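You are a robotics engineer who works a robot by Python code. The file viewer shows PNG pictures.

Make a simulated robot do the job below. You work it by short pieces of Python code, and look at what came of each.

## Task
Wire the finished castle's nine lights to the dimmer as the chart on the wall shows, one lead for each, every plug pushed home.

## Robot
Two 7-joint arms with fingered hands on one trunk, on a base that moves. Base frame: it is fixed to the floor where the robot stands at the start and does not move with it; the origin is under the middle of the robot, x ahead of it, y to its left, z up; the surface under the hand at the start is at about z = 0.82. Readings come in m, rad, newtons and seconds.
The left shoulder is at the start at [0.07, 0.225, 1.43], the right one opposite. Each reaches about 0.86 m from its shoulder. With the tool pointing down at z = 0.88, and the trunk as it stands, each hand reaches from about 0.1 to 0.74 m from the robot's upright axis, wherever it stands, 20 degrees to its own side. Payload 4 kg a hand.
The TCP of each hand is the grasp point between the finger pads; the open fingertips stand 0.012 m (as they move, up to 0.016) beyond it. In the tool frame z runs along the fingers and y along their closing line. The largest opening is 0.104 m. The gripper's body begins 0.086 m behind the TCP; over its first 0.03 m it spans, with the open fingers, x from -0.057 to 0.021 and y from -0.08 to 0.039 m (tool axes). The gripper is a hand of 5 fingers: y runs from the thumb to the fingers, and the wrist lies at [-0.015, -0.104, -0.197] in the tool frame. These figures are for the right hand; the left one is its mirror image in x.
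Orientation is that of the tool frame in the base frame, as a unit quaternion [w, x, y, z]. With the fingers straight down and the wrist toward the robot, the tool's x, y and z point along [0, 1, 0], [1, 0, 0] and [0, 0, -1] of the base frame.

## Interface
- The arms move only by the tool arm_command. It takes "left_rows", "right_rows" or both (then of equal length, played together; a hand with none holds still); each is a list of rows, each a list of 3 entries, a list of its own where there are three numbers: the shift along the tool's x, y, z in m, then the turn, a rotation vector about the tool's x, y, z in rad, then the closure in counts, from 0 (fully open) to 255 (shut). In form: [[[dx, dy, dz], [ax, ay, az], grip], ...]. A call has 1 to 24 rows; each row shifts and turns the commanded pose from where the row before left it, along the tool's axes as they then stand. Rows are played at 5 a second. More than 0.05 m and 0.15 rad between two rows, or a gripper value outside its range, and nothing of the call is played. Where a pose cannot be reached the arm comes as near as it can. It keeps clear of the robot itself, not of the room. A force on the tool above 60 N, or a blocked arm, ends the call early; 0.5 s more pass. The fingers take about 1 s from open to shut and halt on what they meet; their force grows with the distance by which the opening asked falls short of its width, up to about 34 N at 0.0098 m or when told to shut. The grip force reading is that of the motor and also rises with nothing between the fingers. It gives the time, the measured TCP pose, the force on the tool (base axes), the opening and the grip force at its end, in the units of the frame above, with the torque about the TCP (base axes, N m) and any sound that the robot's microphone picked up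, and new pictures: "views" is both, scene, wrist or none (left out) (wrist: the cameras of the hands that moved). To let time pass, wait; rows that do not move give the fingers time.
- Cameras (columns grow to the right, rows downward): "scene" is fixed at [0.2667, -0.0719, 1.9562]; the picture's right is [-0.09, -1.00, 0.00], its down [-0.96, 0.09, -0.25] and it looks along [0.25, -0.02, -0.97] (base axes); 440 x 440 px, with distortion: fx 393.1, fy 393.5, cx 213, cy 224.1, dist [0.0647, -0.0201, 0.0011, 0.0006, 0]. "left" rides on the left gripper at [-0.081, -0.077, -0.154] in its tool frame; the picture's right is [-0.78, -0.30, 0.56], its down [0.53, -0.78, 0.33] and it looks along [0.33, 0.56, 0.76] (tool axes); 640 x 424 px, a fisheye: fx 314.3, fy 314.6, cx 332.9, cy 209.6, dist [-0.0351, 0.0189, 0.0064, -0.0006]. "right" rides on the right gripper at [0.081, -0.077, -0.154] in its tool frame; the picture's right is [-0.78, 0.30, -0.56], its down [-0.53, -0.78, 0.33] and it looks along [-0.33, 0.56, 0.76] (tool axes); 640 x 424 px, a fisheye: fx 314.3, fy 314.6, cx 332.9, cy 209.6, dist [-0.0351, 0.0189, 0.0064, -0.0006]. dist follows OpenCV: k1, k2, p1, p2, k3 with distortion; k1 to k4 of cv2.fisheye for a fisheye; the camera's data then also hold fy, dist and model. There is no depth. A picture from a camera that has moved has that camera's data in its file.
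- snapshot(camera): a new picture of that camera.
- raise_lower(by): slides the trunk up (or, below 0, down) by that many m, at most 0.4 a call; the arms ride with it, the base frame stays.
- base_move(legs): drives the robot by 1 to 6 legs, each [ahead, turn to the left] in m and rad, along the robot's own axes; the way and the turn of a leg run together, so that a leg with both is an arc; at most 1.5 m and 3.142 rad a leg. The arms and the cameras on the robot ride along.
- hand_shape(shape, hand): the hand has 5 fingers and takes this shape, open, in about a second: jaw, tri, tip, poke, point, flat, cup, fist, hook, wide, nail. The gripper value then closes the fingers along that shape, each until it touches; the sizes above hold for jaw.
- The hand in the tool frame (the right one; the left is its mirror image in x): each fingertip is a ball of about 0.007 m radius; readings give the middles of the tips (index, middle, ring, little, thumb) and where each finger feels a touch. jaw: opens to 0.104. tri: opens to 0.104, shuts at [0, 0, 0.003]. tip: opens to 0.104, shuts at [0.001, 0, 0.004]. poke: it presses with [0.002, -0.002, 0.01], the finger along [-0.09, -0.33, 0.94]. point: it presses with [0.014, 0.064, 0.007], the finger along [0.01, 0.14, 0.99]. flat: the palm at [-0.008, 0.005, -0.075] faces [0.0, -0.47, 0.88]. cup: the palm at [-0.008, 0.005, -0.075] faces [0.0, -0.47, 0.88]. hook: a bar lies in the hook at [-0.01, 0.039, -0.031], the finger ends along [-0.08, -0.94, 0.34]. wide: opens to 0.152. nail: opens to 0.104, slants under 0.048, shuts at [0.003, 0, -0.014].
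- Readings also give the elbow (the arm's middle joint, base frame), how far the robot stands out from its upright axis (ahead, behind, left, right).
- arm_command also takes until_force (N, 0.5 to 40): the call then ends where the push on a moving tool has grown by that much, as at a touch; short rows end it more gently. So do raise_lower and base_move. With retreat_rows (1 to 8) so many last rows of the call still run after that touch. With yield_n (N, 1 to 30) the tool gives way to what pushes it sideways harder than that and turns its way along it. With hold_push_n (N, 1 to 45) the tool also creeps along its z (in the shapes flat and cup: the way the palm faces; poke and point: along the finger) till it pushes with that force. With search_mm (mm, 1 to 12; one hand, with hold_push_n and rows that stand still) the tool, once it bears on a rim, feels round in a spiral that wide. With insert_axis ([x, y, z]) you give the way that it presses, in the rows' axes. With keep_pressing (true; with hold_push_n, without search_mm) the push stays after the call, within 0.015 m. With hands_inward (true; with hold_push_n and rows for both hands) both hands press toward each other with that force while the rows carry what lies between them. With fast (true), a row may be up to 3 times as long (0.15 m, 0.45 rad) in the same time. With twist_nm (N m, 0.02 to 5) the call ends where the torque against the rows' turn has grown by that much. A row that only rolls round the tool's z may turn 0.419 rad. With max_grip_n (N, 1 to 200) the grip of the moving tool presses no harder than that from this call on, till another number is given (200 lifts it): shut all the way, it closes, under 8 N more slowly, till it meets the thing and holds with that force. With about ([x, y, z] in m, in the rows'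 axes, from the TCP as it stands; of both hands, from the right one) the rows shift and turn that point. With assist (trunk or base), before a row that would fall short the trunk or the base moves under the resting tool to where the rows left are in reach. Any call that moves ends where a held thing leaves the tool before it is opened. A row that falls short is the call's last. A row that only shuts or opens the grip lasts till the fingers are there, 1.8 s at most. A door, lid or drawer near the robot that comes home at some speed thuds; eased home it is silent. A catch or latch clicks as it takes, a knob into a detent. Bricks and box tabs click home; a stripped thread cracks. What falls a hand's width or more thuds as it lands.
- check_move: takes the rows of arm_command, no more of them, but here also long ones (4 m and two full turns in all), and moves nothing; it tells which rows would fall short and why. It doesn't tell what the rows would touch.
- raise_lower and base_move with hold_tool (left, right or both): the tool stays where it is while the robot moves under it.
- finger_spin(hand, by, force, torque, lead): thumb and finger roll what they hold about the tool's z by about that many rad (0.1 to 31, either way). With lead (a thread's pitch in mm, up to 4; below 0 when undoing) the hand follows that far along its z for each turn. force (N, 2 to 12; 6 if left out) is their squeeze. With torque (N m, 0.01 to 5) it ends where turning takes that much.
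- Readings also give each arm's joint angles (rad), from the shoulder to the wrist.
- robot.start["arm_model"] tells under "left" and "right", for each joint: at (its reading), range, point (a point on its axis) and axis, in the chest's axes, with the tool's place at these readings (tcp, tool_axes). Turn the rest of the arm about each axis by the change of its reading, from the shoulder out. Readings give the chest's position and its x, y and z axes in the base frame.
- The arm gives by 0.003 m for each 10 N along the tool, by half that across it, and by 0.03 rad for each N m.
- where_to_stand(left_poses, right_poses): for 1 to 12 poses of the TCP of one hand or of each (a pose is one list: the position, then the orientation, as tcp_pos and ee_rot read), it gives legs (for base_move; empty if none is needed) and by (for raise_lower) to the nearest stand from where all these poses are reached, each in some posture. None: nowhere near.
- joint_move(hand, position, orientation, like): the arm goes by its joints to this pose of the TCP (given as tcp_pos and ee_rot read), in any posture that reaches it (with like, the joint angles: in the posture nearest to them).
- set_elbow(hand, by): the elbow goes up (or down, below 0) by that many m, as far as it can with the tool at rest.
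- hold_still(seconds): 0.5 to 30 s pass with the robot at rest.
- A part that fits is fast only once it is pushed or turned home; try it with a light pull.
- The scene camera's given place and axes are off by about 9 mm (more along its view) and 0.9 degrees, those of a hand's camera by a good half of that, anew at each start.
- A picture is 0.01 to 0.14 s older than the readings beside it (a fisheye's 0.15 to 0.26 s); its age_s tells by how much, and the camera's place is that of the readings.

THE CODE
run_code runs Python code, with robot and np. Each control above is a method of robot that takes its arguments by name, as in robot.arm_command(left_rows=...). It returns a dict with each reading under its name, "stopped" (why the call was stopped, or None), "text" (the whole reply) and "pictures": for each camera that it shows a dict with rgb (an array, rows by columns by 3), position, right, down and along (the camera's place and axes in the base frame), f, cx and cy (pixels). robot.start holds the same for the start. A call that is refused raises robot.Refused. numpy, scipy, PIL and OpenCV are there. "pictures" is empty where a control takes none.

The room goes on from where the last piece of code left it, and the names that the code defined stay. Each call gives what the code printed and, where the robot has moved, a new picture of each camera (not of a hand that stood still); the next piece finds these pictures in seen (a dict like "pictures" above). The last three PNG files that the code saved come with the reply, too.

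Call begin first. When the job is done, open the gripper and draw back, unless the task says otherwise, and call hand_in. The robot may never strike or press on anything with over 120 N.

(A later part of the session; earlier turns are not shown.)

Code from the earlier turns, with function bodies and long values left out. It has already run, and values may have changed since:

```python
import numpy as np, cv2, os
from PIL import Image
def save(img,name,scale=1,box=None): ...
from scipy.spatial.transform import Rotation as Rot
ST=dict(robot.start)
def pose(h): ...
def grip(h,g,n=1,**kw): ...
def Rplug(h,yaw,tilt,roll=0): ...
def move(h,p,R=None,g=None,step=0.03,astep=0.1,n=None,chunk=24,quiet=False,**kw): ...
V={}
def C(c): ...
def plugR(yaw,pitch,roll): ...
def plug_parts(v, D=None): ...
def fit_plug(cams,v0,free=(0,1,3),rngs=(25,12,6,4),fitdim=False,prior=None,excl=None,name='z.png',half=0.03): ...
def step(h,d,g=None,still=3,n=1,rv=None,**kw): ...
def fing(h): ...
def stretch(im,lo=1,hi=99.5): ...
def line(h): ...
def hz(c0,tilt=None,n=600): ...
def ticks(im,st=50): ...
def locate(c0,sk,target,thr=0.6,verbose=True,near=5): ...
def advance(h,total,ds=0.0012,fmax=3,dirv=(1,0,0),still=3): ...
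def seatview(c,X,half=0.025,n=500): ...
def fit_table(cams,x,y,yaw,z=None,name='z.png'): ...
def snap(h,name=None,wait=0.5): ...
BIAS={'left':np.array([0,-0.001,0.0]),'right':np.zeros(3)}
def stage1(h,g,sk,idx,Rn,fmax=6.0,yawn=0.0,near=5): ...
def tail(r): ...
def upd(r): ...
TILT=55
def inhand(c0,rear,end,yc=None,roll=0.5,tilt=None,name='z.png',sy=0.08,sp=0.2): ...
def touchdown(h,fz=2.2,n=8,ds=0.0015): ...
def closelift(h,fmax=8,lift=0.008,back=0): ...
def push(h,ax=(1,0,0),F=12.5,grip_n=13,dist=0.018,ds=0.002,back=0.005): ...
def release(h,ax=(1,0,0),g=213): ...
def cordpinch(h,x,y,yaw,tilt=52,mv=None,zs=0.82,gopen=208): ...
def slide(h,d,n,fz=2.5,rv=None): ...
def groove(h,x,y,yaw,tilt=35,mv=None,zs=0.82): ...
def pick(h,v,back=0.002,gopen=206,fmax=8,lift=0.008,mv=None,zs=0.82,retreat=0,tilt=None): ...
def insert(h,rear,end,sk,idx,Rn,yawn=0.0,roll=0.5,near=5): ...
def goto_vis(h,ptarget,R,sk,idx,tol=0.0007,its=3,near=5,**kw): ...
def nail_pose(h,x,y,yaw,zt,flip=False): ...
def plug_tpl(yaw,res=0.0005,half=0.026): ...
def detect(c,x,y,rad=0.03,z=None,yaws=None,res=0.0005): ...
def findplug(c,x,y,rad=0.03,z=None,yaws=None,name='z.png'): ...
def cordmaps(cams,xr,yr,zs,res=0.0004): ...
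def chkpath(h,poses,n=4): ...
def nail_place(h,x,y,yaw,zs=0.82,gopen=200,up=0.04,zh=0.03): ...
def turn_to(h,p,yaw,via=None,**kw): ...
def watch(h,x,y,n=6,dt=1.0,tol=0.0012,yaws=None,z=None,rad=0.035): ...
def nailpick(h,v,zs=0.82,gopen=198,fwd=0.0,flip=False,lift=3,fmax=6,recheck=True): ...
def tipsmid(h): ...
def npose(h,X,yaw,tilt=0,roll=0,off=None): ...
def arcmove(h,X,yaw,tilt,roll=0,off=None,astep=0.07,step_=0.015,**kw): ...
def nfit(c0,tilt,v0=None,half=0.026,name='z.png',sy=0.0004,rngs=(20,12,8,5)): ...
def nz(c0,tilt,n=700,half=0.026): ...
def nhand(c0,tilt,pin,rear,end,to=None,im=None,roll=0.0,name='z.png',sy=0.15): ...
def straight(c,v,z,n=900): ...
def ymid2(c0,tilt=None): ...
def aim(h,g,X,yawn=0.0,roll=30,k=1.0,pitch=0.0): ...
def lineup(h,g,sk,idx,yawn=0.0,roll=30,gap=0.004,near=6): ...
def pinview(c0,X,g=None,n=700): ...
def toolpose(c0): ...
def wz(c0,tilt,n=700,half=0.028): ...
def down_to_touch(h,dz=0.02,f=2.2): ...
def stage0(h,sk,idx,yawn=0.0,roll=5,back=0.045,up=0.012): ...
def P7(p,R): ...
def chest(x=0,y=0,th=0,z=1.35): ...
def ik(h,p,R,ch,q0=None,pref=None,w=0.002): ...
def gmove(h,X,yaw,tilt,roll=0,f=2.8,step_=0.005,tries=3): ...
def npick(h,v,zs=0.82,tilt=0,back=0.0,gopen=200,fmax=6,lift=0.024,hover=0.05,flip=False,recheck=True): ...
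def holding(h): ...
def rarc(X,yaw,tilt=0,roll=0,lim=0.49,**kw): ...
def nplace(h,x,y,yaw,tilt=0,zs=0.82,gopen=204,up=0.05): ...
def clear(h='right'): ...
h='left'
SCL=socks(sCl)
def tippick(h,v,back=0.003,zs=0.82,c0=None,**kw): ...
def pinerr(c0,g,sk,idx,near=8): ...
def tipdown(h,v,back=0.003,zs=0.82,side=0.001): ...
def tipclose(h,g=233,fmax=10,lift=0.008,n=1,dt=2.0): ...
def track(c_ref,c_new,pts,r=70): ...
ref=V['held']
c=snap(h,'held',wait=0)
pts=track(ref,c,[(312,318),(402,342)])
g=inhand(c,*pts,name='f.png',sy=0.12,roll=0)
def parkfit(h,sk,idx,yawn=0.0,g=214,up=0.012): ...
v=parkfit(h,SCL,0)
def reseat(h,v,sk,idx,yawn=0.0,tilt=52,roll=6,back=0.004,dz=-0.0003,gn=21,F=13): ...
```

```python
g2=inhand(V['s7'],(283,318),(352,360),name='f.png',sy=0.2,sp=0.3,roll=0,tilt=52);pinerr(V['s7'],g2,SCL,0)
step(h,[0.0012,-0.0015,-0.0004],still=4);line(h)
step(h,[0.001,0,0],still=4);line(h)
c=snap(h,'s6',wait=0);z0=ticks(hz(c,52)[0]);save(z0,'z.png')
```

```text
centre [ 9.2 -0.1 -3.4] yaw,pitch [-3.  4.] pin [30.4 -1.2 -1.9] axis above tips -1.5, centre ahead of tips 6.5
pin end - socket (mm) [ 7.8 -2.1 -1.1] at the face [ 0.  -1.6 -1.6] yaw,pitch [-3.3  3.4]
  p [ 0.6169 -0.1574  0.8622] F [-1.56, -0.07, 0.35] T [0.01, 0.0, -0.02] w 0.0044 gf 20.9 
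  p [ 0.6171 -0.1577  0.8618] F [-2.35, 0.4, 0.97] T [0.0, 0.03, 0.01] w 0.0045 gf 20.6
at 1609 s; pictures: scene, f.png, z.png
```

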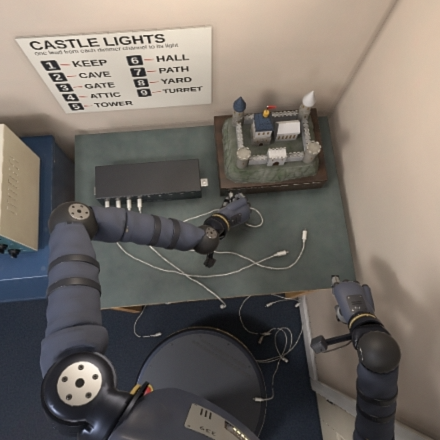

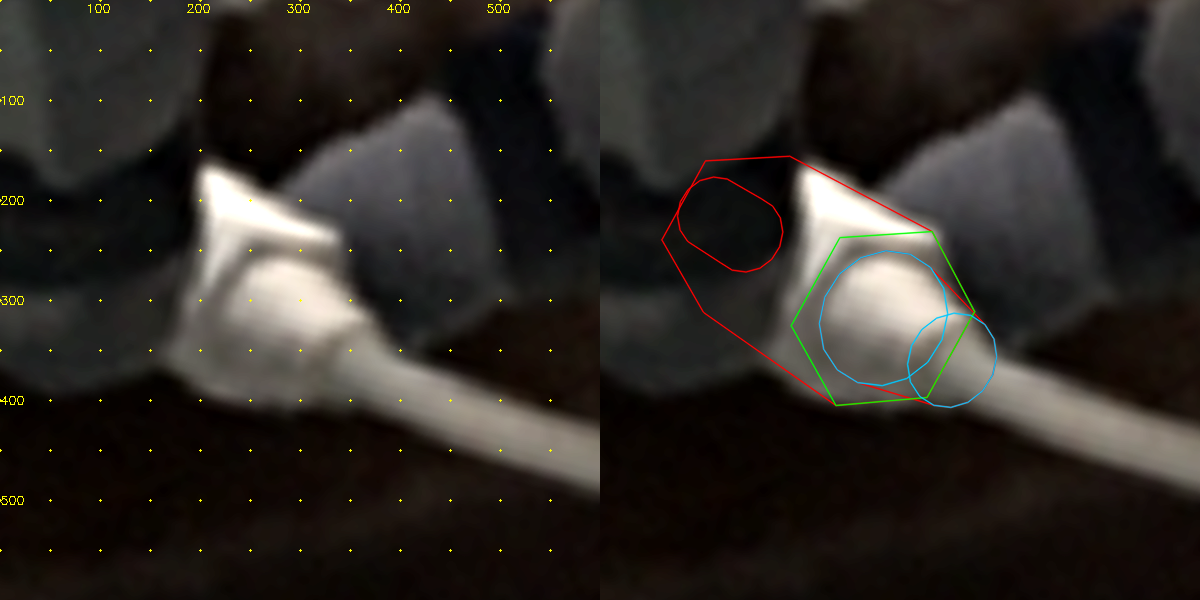

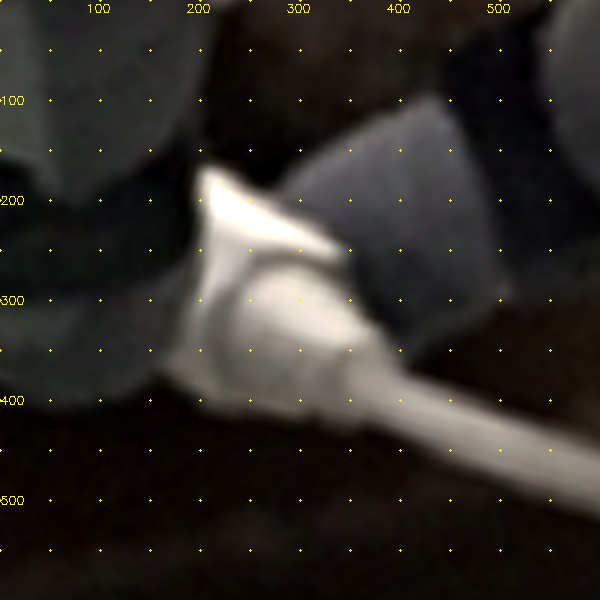

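```python
step(h,[0,0,0.0004],still=1)
ok=push(h,F=15,grip_n=24,dist=0.02);print(ok);fing(h)
c=snap(h,'s7',wait=0);p,Rm=locate(c,SCL,0,near=8);print((p-SCL[0])*1000)
save(ticks(hz(c,52)[0]),'z.png')
```

```text
left t=1615.0 p [ 0.6179 -0.1585  0.8625] F [-0.5 -1.6 -1.1] w 0.0045 gf 23.4 elb [0.491  0.1961 1.1638] out [0.616, 0.27, 0.518, 0.412] stop None
  p [ 0.6177 -0.1582  0.8622] F [0.2, -2.07, 0.26] T [-0.03, 0.01, -0.05] w 0.0045 gf 23.6 
False
  w 0.0045 gf 23.6 idx [-0.0006, 0.0094, 0.0036] th [-0.0014, -0.0094, 0.002] touch [[-0.0016, 0.0061, 0.0043], None, None, None, [-0.0023, -0.0061, 0.0036]] F [0.2, -2.07, 0.26]
  rings [(4, 0.72), (5, 0.68), (6, 0.64), (7, 0.7), (8, 0.72), (9, 0.63)] shift [-1.225  -0.0694 -0.0942] res 0.9
[-22.7989  -2.2304   0.9682]
at 1616 s; pictures: scene, z.png
```

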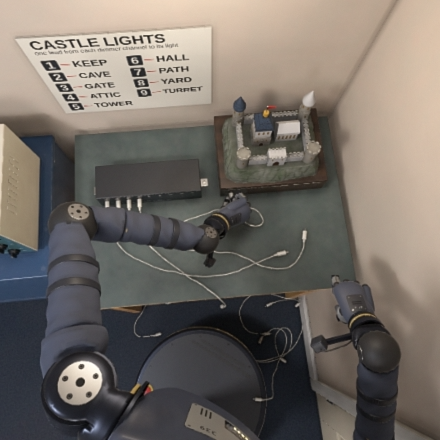

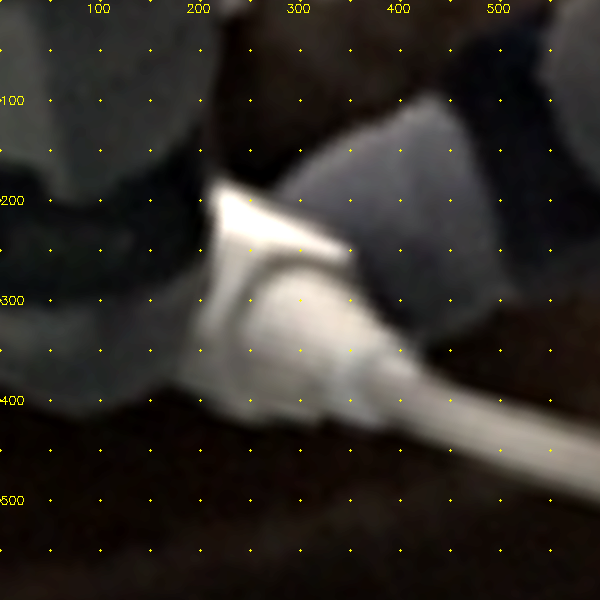

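```python
def slowpush(h,sk,idx,fmax=20,n=14,ds=0.0012,ax=np.array([1.,0,0])):
    for i in range(n):
        F=np.array(ST[h+'_mean force']);lat=F-ax*(F@ax)
        d=ax*ds+np.clip(lat*0.0003,-0.0008,0.0008)
        step(h,d,still=3);line(h)
        if 'snap' in ST['heard']: return True
        if ST['stopped'] or -np.dot(ST[h+'_mean force'],ax)>fmax: break
    return False
ok=slowpush(h,SCL,0,fmax=18.5,ds=0.0015)
c=snap(h,'s7',wait=0);p,Rm=locate(c,SCL,0,near=8);print((p-SCL[0])*1000);fing(h)
save(ticks(hz(c,52)[0]),'z.png')
step(h,[-0.006,0,0],n=2);line(h)
```

```text
p [ 0.6179 -0.1585  0.8622] F [-1.16, -0.59, 1.12] T [0.03, -0.01, -0.07] w 0.0045 gf 24.1 
  p [ 0.6182 -0.1588  0.8625] F [-3.7, 0.14, 0.52] T [0.0, 0.05, -0.01] w 0.0045 gf 24.2 
  p [ 0.6184 -0.1589  0.8626] F [-4.75, -1.09, 0.05] T [-0.01, 0.04, -0.02] w 0.0045 gf 23.8 
  p [ 0.6186 -0.1594  0.8632] F [-7.17, -0.28, 0.09] T [0.03, 0.03, -0.06] w 0.0045 gf 24.6 
  p [ 0.6197 -0.1603  0.8655] F [-8.51, -0.02, 1.5] T [-0.02, 0.04, 0.01] w 0.0043 gf 24.2 
  p [ 0.6199 -0.1603  0.8656] F [-9.3, -0.03, 1.64] T [0.04, 0.04, -0.06] w 0.0043 gf 23.6 
  p [ 0.62   -0.1603  0.8643] F [-11.28, 0.12, 1.12] T [0.03, 0.04, 0.0] w 0.0044 gf 23.5 
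  p [ 0.6209 -0.1609  0.8643] F [-12.94, 0.57, 0.95] T [0.04, 0.08, 0.06] w 0.0047 gf 23.8 
  p [ 0.6211 -0.1608  0.8642] F [-14.56, 0.62, 1.46] T [0.01, 0.07, 0.04] w 0.0047 gf 24.2 
  p [ 0.6214 -0.1606  0.8646] F [-15.65, 0.65, 1.08] T [0.0, 0.06, 0.01] w 0.0046 gf 24.1 
  p [ 0.6277 -0.1626  0.87  ] F [-12.33, -0.32, 3.86] T [0.0, -0.05, -0.02] w 0.0 gf 5.8 stopped in row 4 (left hand): the held thing left the tool; the commanded pose is now the measured one
  rings [(3, 0.82), (5, 0.8), (7, 0.66), (8, 0.76)] shift [0.3501 0.6425 0.3938] res 1.3
[-13.1112  -6.4609   8.4428]
  w 0.0 gf 5.8 idx [-0.002, 0.0052, 0.0042] th [0.0017, -0.0048, 0.0027] touch None F [-12.33, -0.32, 3.86]
  p [ 0.6255 -0.163   0.8705] F [1.02, -2.25, 2.51] T [-0.01, 0.03, -0.01] w 0.0 gf 5.7
at 1634 s; pictures: scene, left, z.png
```

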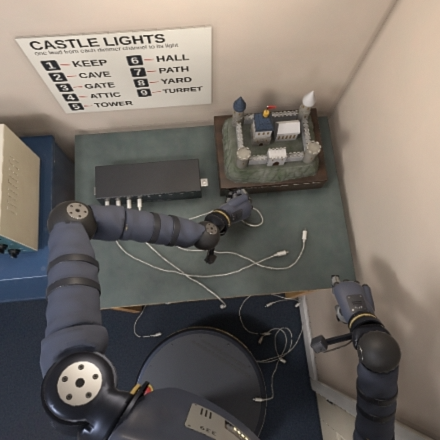

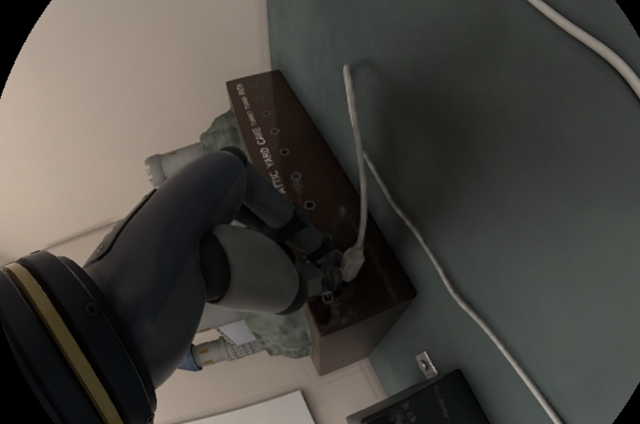

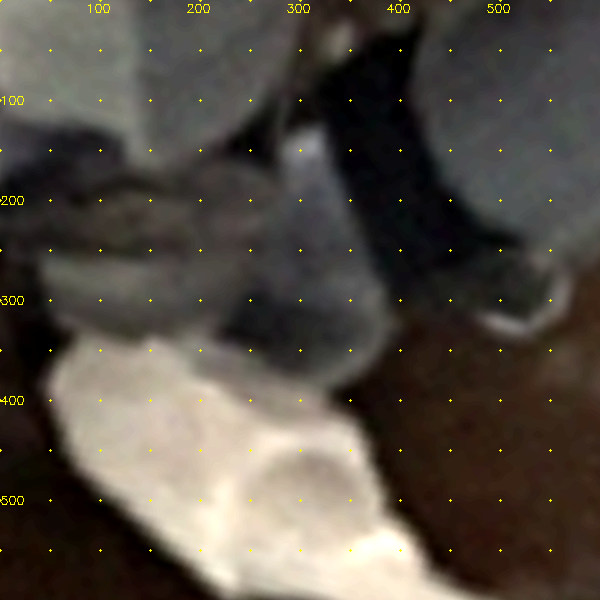

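```python
step(h,[-0.004,0,0.012],n=4,g=206,still=2);line(h)
move(h,[0.59,-0.15,0.93],Rplug(h,0,25,20),step=0.015,astep=0.1)
c1=snap(h,'K1')
move(h,[0.60,-0.09,0.93],Rplug(h,-45,15,0),step=0.015,astep=0.1)
c2=snap(h,'K2')
save(np.vstack([seatview(c1,SCL[0],0.03),seatview(c2,SCL[0],0.03)]),'a.png')
```

```text
p [ 0.6194 -0.1606  0.8801] F [0.3, 0.04, 0.08] T [0.01, -0.01, 0.0] w 0.0181 gf 0.0 
left t=1639.8 p [ 0.5908 -0.1517  0.9297] F [ 0.2  0.1 -0.4] w 0.0181 gf 0.1 elb [0.5146 0.175  1.2512] out [0.62, 0.27, 0.513, 0.412] stop None
left t=1643.4 p [ 0.5989 -0.0893  0.9311] F [-0.4 -0.7  0.9] w 0.0181 gf 0.0 elb [0.4923 0.2601 1.2296] out [0.582, 0.27, 0.561, 0.411] stop None
at 1645 s; pictures: scene, left, a.png
```

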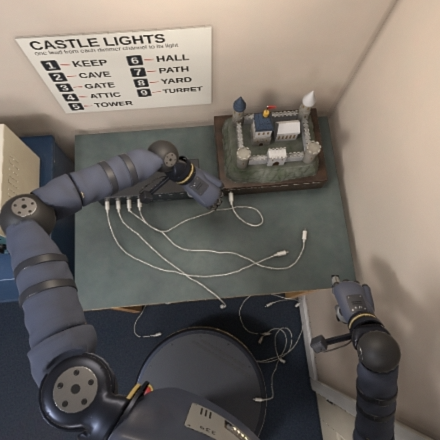

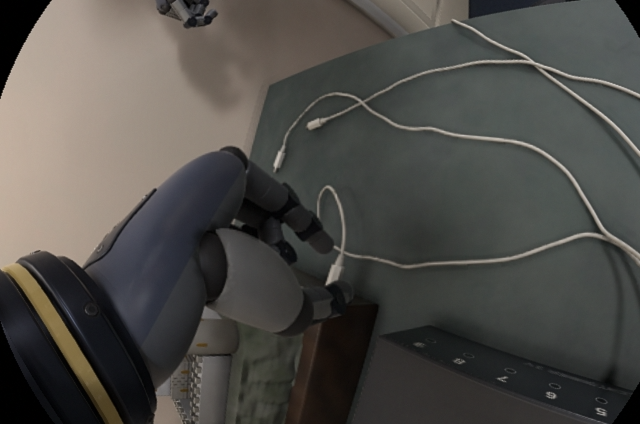

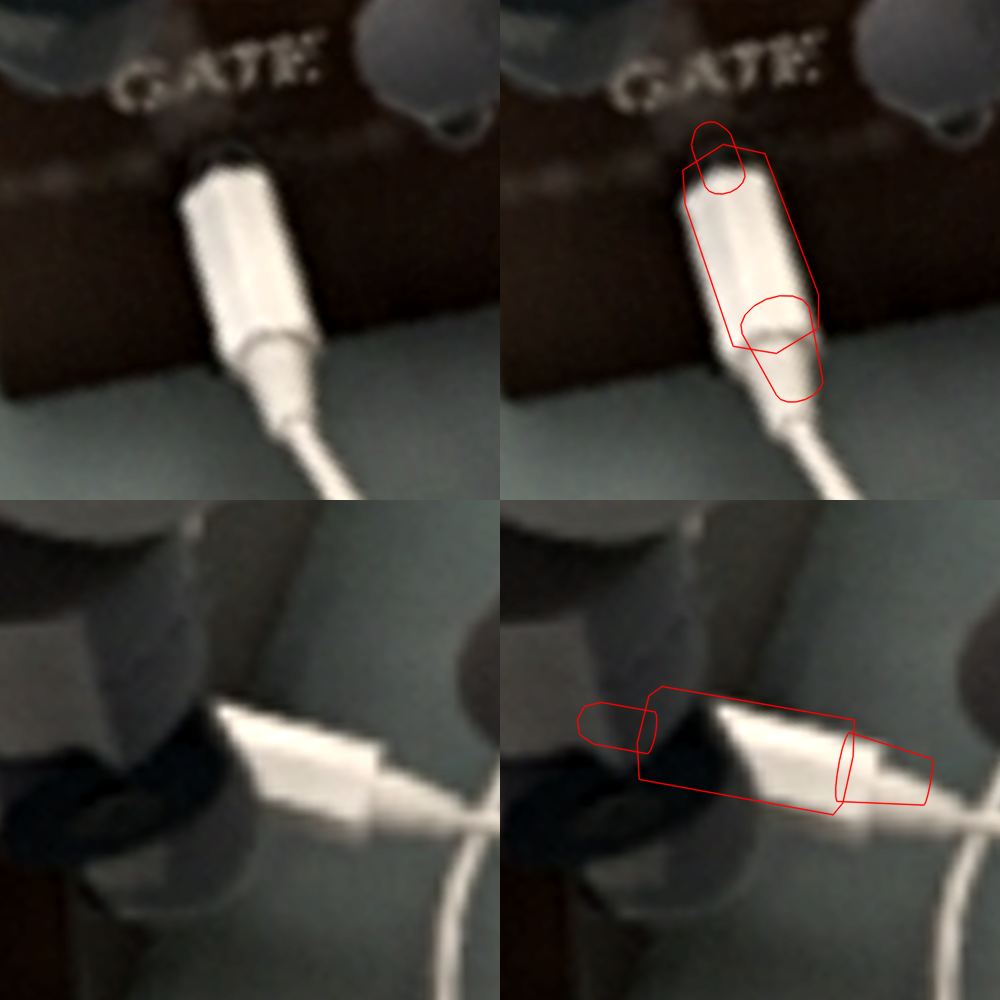

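```python
def alignview(c0,sk,idx,gap=0.003,tilt=52):
    h=c0['hand'];im,to,back,cg=hz(c0,tilt);G=Rplug(h,0,tilt);p,R=locate(c0,sk,idx,near=8,verbose=False)
    tw=lambda Y:to((np.array(Y,float).reshape(-1,3)-p)@(R@G.T))
    v=np.r_[sk[idx]-[gap+0.012,0,0],0,0,0];im=im.copy();b,cn,pin,cab=plug_parts(v)
    for ring,col in ((cn[:16],(0,200,255)),(cn[16:],(0,255,0))): cv2.polylines(im,[np.round(tw(ring)*16).astype(np.int32)],True,col,1,cv2.LINE_AA,4)
    alignview.ideal=tw([sk[idx]-[gap+0.024,0,0],sk[idx]-[gap+0.0342,0,0]]);print('  ideal rear,end',alignview.ideal.round(0).tolist(),'TCP-socket',((p-sk[idx])*1000).round(1))
    return ticks(im)
def approach_parked(h,cen,sk,idx,tilt=52,roll=6,back=0.007,dz=-0.0008,side=-0.0008,g=214):
    Rn=Rplug(h,0,tilt,roll);tgt=np.array(cen)+[-back,side,dz]-Rn@np.array([0,0,0.0035])
    move(h,tgt+[-0.004,0,0.035],Rn,g=g,step=0.015,astep=0.12,quiet=True)
    move(h,tgt+[0,0,0.012],Rn,step=0.008,quiet=True)
    c=snap(h);p,Rm=locate(c,sk,idx,near=8,verbose=False)
    step(h,tgt-p,n=5,still=3);line(h)
    c=snap(h,'s5',wait=0);p,Rm=locate(c,sk,idx,near=8,verbose=False);e=tgt-p;print('  err',e*1000)
    if np.abs(e[1:]).max()>0.0008: step(h,e,still=3);c=snap(h,'s5',wait=0)
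    return c
c=approach_parked(h,SCL[0]+[-0.015,0,-0.0018],SCL,0)
ims=[alignview(c,SCL,0)]
grip(h,255,3,max_grip_n=12);line(h);c=snap(h,'s6',wait=0);ims.append(alignview(c,SCL,0))
grip(h,255,3,max_grip_n=24);line(h);fing(h);c=snap(h,'s6',wait=0);ims.append(alignview(c,SCL,0))
save(np.hstack(ims),'z.png')
```

```text
p [ 0.6155 -0.1564  0.8609] F [0.03, -0.11, -0.18] T [-0.02, 0.01, 0.0] w 0.0149 gf 0.1 
  err [-0.1228  0.509   0.1654]
  ideal rear,end [[264.0, 241.0], [341.0, 267.0]] TCP-socket [-24.6  -1.5  -0.6]
  p [ 0.6156 -0.1565  0.8611] F [0.1, -0.48, 0.18] T [0.0, 0.0, 0.02] w 0.0044 gf 12.3 
  ideal rear,end [[266.0, 244.0], [342.0, 270.0]] TCP-socket [-24.6  -1.5  -0.4]
  p [ 0.6157 -0.1566  0.8612] F [0.62, -0.86, -0.03] T [0.02, 0.0, 0.0] w 0.0036 gf 23.8 
  w 0.0036 gf 23.8 idx [-0.0001, 0.0091, 0.0042] th [-0.0007, -0.0117, 0.003] touch [[-0.0014, 0.0045, 0.0051], None, None, None, [-0.0009, -0.0069, 0.0027]] F [0.62, -0.86, -0.03]
  ideal rear,end [[267.0, 246.0], [343.0, 272.0]] TCP-socket [-24.5  -1.4  -0.3]
at 1658 s; pictures: scene, left, z.png
```

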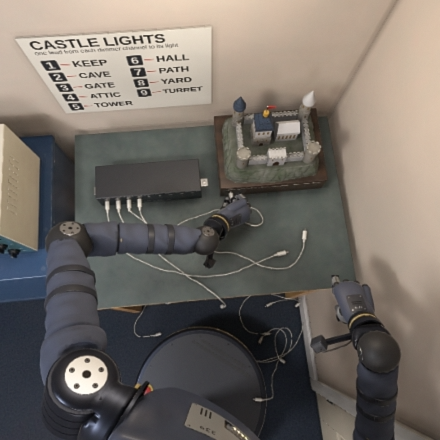

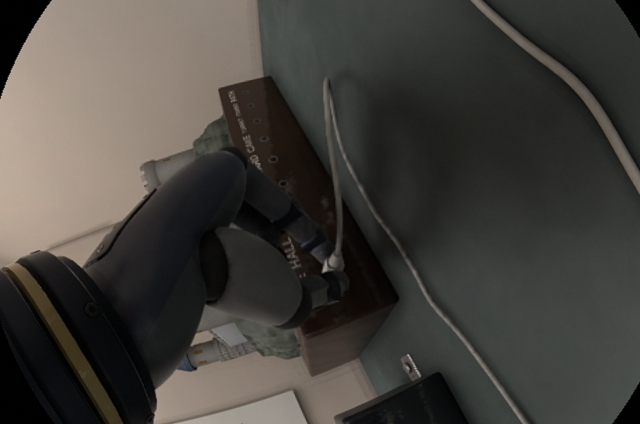

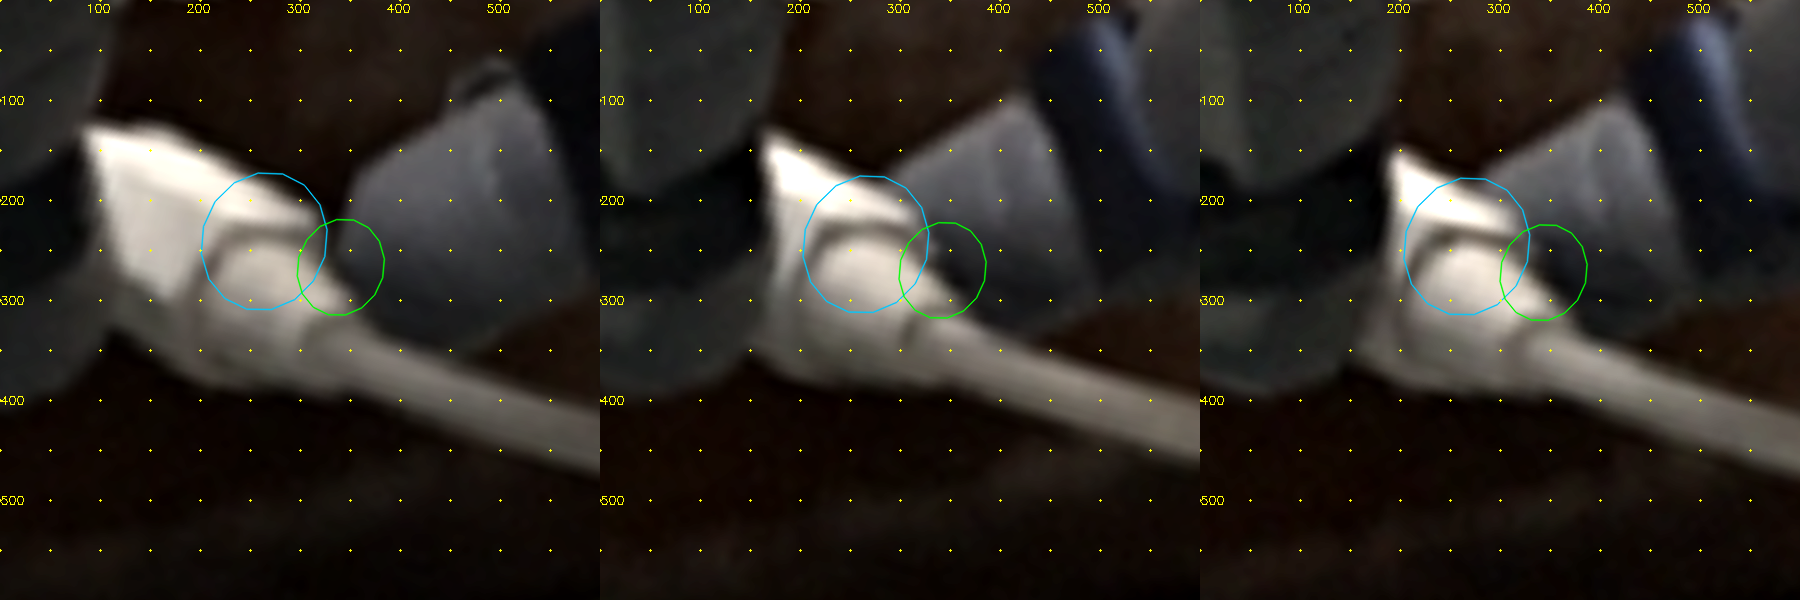

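```python
def swing_about(h,X,rv,still=3):
    p,R=pose(h);Q=Rot.from_rotvec(rv).as_matrix();d=(np.array(X)+Q@(p-X))-p
    return step(h,d,n=2,rv=rv,still=still)
swing_about(h,SCL[0]+[0.002,0,0],[0,np.radians(7),0]);line(h)
c=snap(h,'s6',wait=0);save(alignview(c,SCL,0),'z.png');fing(h)
```

```text
p [ 0.6159 -0.1572  0.8655] F [-0.5, -0.8, 0.03] T [0.01, -0.01, -0.01] w 0.0029 gf 10.6 
  ideal rear,end [[263.0, 302.0], [341.0, 351.0]] TCP-socket [-24.5  -1.9   2.9]
  w 0.0029 gf 10.6 idx [-0.001, 0.0085, 0.005] th [-0.0001, -0.0116, 0.0028] touch [[-0.0015, 0.0048, 0.0049], None, None, None, [-0.0006, -0.0064, 0.0042]] F [-0.5, -0.8, 0.03]
at 1663 s; pictures: scene, left, z.png
```

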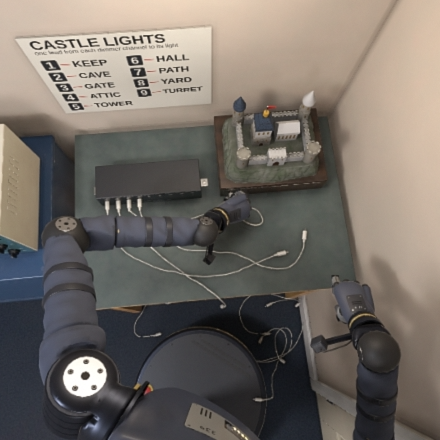

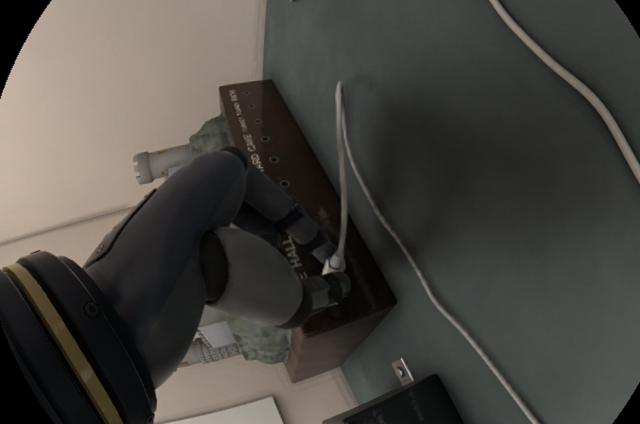

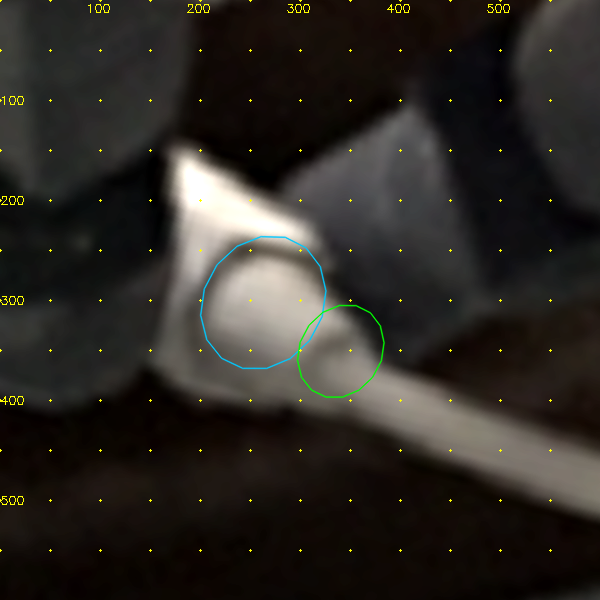

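```python
grip(h,255,2,max_grip_n=28);ims=[];ok=False
for i in range(7):
    step(h,np.array([1,0.08,-0.12])*0.0025,n=2,still=3);line(h)
    ok='snap' in ST['heard']
    if i in (1,3) or ok: c=snap(h,'s6',wait=0);ims.append(alignview(c,SCL,0))
    if ok or ST['stopped'] or ST[h+'_mean force'][0]<-19: break
if not ok: c=snap(h,'s6',wait=0);ims.append(alignview(c,SCL,0))
step(h,-np.array([1,0.08,-0.12])*0.006,n=2,still=3);line(h)
save(np.hstack(ims),'z.png');print(ok)
```

```text
p [ 0.6173 -0.1592  0.8652] F [-2.4, -1.2, 0.47] T [0.0, -0.04, -0.02] w 0.0023 gf 27.6 
  p [ 0.6177 -0.1591  0.8652] F [-5.88, -0.91, 0.29] T [0.01, 0.04, -0.02] w 0.002 gf 28.6 
  ideal rear,end [[265.0, 311.0], [344.0, 360.0]] TCP-socket [-22.9  -2.5   2.8]
  p [ 0.6182 -0.1588  0.8646] F [-8.29, -1.14, 0.52] T [-0.01, 0.03, -0.02] w 0.002 gf 27.9 
  p [ 0.6208 -0.1587  0.8644] F [-6.94, -1.06, 0.64] T [0.01, 0.01, -0.04] w 0.002 gf 27.9 
  ideal rear,end [[287.0, 328.0], [368.0, 380.0]] TCP-socket [-19.2  -3.    2.7]
!! heard: snap
  p [ 0.6232 -0.1589  0.8645] F [-8.63, -1.44, 1.28] T [-0.02, 0.0, -0.01] w 0.002 gf 28.0 
  ideal rear,end [[299.0, 336.0], [382.0, 388.0]] TCP-socket [-17.3  -3.2   2.6]
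  p [ 0.6214 -0.1579  0.8643] F [-1.98, -1.54, 0.25] T [-0.02, 0.0, -0.02] w 0.002 gf 28.3 
True
at 1676 s; pictures: scene, left, z.png
```

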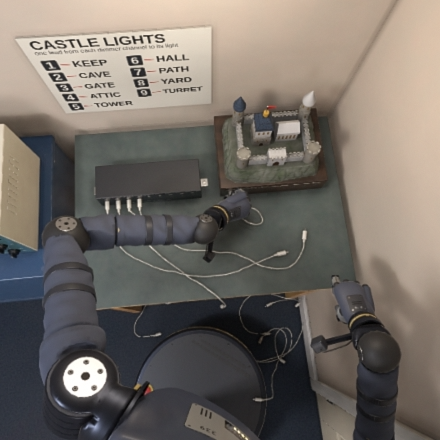

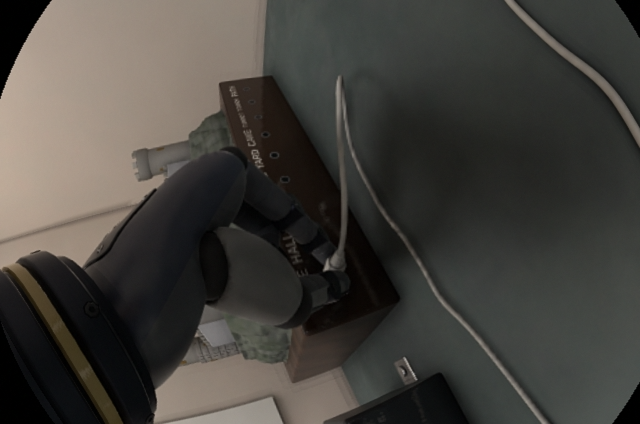

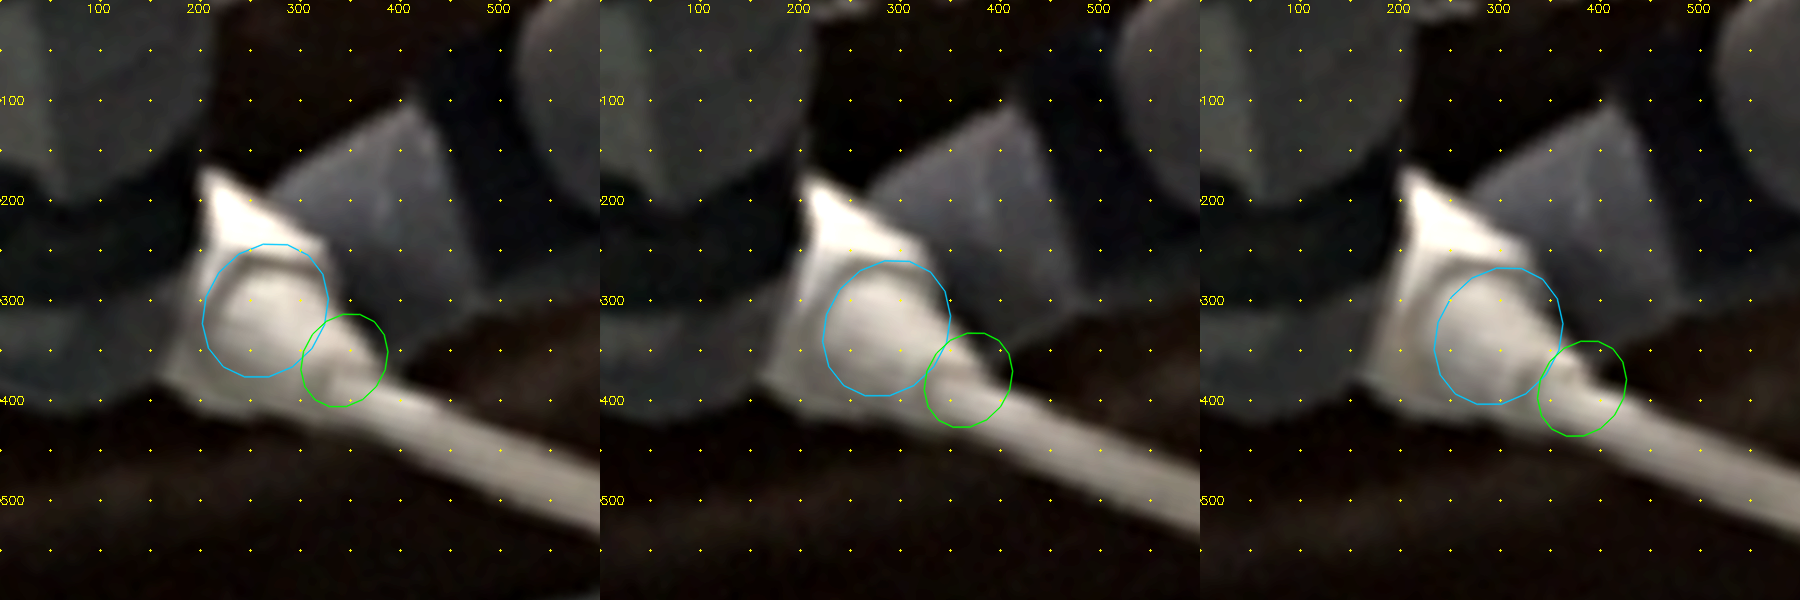

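```python
pl=release(h,g=214);print('pull',pl)
move(h,[0.55,-0.20,0.93],Rplug(h,0,45,8),step=0.02,quiet=True)
move(h,[0.49,-0.355,0.905],Rplug(h,-5,30,10),step=0.025,g=206);clear(h);clear()
c,d,still=watch(h,0.50,-0.364,n=4);v=fit_table([c],*d[1:],name='f.png');print(still)
```

```text
p [ 0.6215 -0.1573  0.8647] F [1.38, -2.26, -0.59] T [-0.06, 0.01, 0.01] w 0.0019 gf 27.9 
  p [ 0.6213 -0.1572  0.8645] F [2.55, -2.19, -0.39] T [0.01, -0.02, 0.01] w 0.0019 gf 28.3 
  p [ 0.6215 -0.1572  0.8644] F [0.13, -0.32, 0.03] T [0.0, 0.01, 0.0] w 0.0161 gf 0.0 
left t=1685.4 p [ 0.6167 -0.1583  0.8933] F [-0.2 -0.2  0. ] w 0.0161 gf 0.0 elb [0.4782 0.2304 1.149 ] out [0.624, 0.27, 0.531, 0.411] stop None
pull 2.55
left t=1689.4 p [ 0.4897 -0.3528  0.9049] F [1.1 0.3 0.2] w 0.0184 gf 0.0 elb [0.4576 0.03   1.1286] out [0.646, 0.27, 0.355, 0.411] stop None
   left elbow [0.4576, 0.03, 1.1286] wrist [ 0.411 -0.275  1.099] cam [ 0.348 -0.281  1.011] tcp [ 0.49  -0.353  0.905]
   right elbow [-0.0478, -0.3827, 0.9937] wrist [ 0.197 -0.37   1.183] cam [ 0.224 -0.279  1.132] tcp [ 0.301 -0.373  0.986]
  t 1690 match 0.92 0.5075 -0.3630 -12
  t 1692 match 0.92 0.5075 -0.3635 -12
plug [ 0.5042 -0.3625  0.8265] [-13.5   0.    0. ] n [42] med 0.5
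True
at 1693 s; pictures: scene, left, f.png
```

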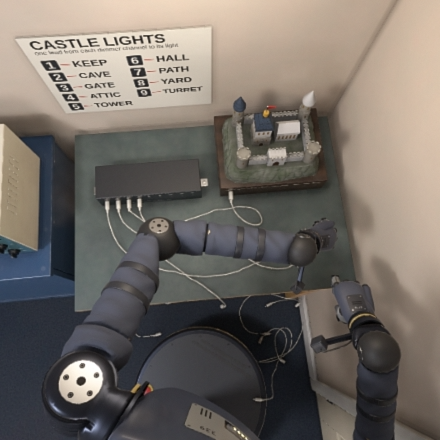

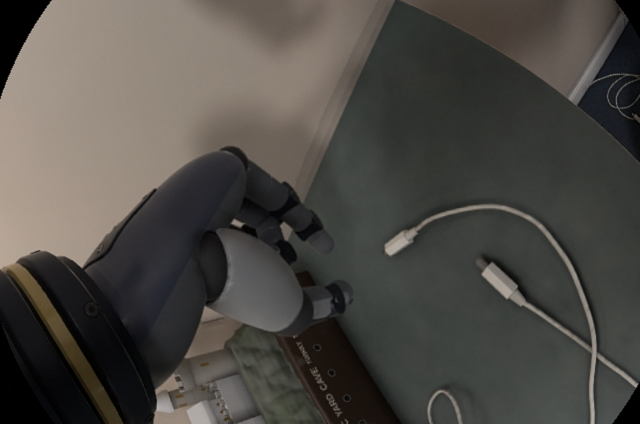

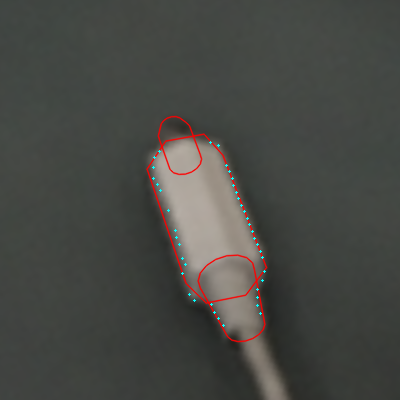

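```python
if tipdown(h,v):
    tipclose(h,g=241,fmax=8);z=np.array(Image.open('z.png'));save(z,'n.png')
    if holding(h): stage0(h,SCL,3)
```

```text
plug [ 0.502  -0.3626  0.8265] [-13.6   0.   28.6] n [36] med 0.28
  p [ 0.4964 -0.361   0.8308] F [0.29, 0.55, 0.41] T [0.0, -0.04, 0.02] w 0.0185 gf 0.0 
  p [ 0.4954 -0.3592  0.8299] F [0.25, -0.24, 1.98] T [-0.03, -0.04, 0.02] w 0.0191 gf 0.0 
  tips [ 0.4946 -0.3769  0.8278] [ 0.5013 -0.3428  0.8282] [[-0.0021, 0.0191, 0.0126], None, None, None, [-0.0033, -0.0205, 0.0115]]
  p [ 0.4957 -0.3573  0.83  ] F [-0.2, -0.18, 2.48] T [-0.06, -0.03, 0.03] w 0.0064 gf 3.4 
  p [ 0.4966 -0.3602  0.8386] F [0.06, -0.32, -0.33] T [0.0, 0.02, -0.01] w 0.0065 gf 2.9 
  w 0.0065 gf 2.9 idx [-0.0012, 0.0108, 0.0041] th [0.0008, -0.0124, 0.0024] touch [[-0.0014, 0.0058, 0.0041], None, None, None, [-0.0006, -0.0045, 0.0034]] F [0.06, -0.32, -0.33]
left t=1712.2 p [ 0.596  -0.2487  0.8752] F [0.3 0.  0.2] w 0.0069 gf 2.7 elb [0.4614 0.1409 1.0996] out [0.651, 0.27, 0.45, 0.411] stop None
  w 0.0061 gf 1.5 idx [-0.0012, 0.0108, 0.0041] th [-0.0013, -0.012, 0.0028] touch [[-0.0011, 0.0062, 0.0034], None, None, None, [-0.0013, -0.0063, 0.004]] F [-0.4, 0.0, -0.33]
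at 1714 s; pictures: scene, left, f.png, n.png, z.png
```

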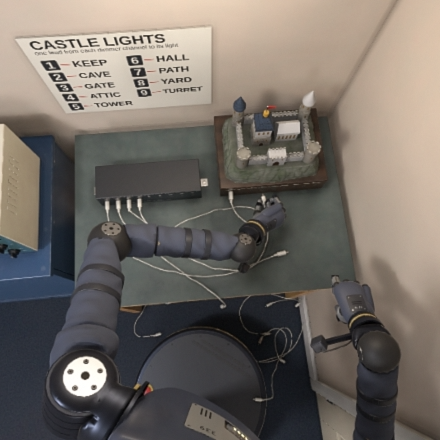

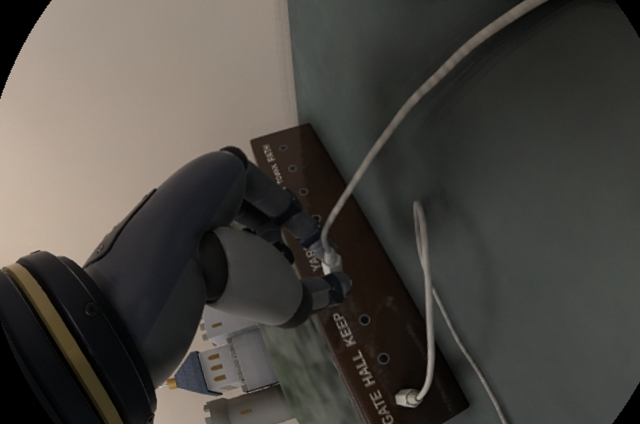

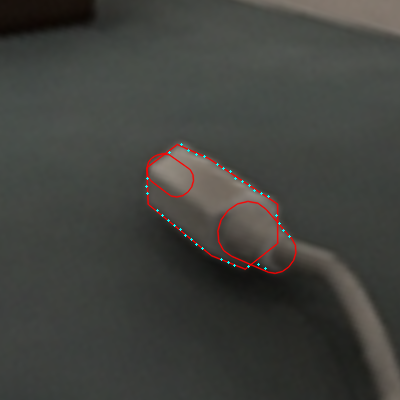

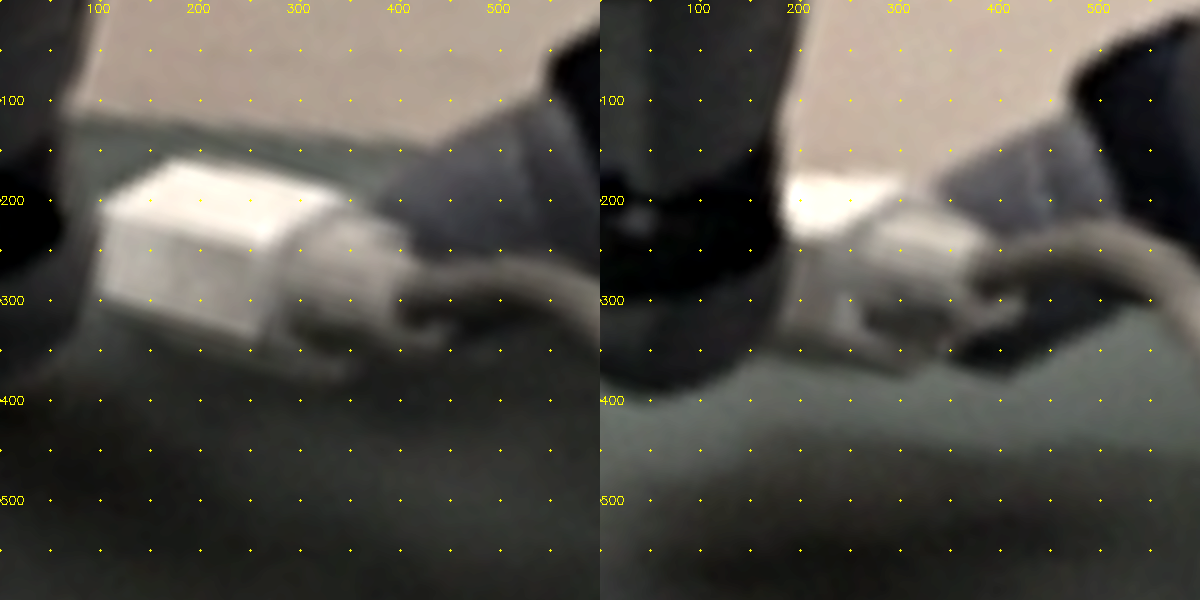

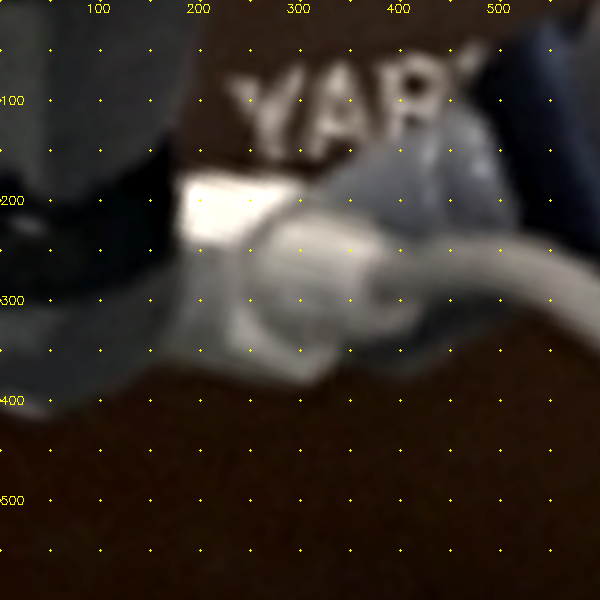

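```python
def start(h,rear,end,sk,idx,roll=6,fmax=1.3,gn=7,ky=0.6,hexroll=0.5):
    ref=V['held'];grip(h,255,2,max_grip_n=gn)
    c=snap(h,'held',wait=0);pts=track(ref,c,[rear,end],r=40)
    g=inhand(c,*pts,name='f.png',sy=0.12,roll=hexroll);start.g=g
    if not holding(h): return 'lost'
    g2=dict(g,yaw=g['yaw']*ky,pitch=g['pitch']*0.9);ax=np.array([1.,0,0]);X=sk[idx]+BIAS[h]
    tp,R=aim(h,g2,X,0,roll)
    move(h,tp-ax*0.005,R,step=0.006,quiet=True)
    for it in range(3):
        c=snap(h,'s1',wait=0.5 if it==0 else 0);p,Rm=locate(c,sk,idx,near=8,verbose=False)
        if it==0:
            pts2=track(V['held'],c,pts,r=40)
            if np.abs(np.array(pts2)-pts).max()>10: g=inhand(c,*pts2,name=None,sy=0.12);start.g=g
        e=X-(p+Rm@g['G'].T@g['pin'])-ax*0.002;print('  err mm',(e*1000).round(1))
        step(h,e,still=2)
        if np.abs(e[1:]).max()<0.0009: break
    z0=ticks(hz(c)[0])
    res=advance(h,0.012,ds=0.0015,fmax=fmax,dirv=ax)
    c=snap(h,'s2',wait=0);p,Rm=locate(c,sk,idx,near=8,verbose=False);print(res,'pin past first touch (mm)',((p+Rm@g['G'].T@g['pin']-X)*1000).round(1))
    save(np.hstack([z0,alignview(c,sk,idx,tilt=TILT)]),'z.png');return res
def pushhome(h,sk,idx,gn=22,fmax=15,tilt=None,d=(1,0.08,-0.12),n=8):
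    tilt=TILT if tilt is None else tilt
    grip(h,255,2,max_grip_n=gn);line(h);ims=[alignview(snap(h,'s6',wait=0),sk,idx,tilt=tilt)];ok=False;d=np.array(d,float)
    for i in range(n):
        step(h,d*0.0025,n=2,still=3);line(h)
        ok='snap' in ST['heard']
        if ok or ST['stopped'] or ST[h+'_mean force'][0]<-fmax: break
    ims.append(alignview(snap(h,'s7',wait=0),sk,idx,gap=0 if ok else 0.003,tilt=tilt))
    f=-ST[h+'_mean force'][0]
    step(h,-d*min(0.009,max(0.001,(f-1)*0.0007)),n=2,still=3);line(h);ok=ok or 'snap' in ST['heard']
    save(np.hstack(ims),'z.png');print('snap:',ok);return ok
start(h,(305,283),(385,287),SCL,3)
```

```text
track (np.int64(297), np.int64(283)) 0.97
  track (np.int64(371), np.int64(288)) 0.96
centre [ 6.9  0.4 -2.8] yaw,pitch [-1.4 -4.7] pin [28.2 -0.2 -4.6] axis above tips 0.2, centre ahead of tips 4.0
  track (np.int64(296), np.int64(282)) 0.99
  track (np.int64(372), np.int64(286)) 0.99
  err mm [ 2.2  0.6 -0.6]
  p [ 0.6111 -0.2503  0.8635] F [0.11, 0.2, -0.02] T [0.01, 0.02, -0.04] w 0.0072 gf 2.8 
  p [ 0.6116 -0.2505  0.8649] F [-0.07, -0.06, -0.08] T [0.03, -0.02, 0.0] w 0.0072 gf 3.5 
  p [ 0.6144 -0.2492  0.8642] F [0.15, -0.21, -0.42] T [-0.01, 0.02, 0.03] w 0.0072 gf 3.0 
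  p [ 0.6162 -0.2511  0.8636] F [-0.8, -0.54, -0.09] T [0.0, -0.01, 0.0] w 0.0073 gf 3.2 
  p [ 0.6164 -0.2498  0.8633] F [-1.79, -0.66, -0.17] T [0.01, 0.03, -0.01] w 0.0081 gf 3.2 
force pin past first touch (mm) [4.8 0.  0.1]
  ideal rear,end [[277.0, 287.0], [351.0, 292.0]] TCP-socket [-23.6  -1.5   2.3]
at 1728 s; pictures: scene, left, f.png, z.png
```

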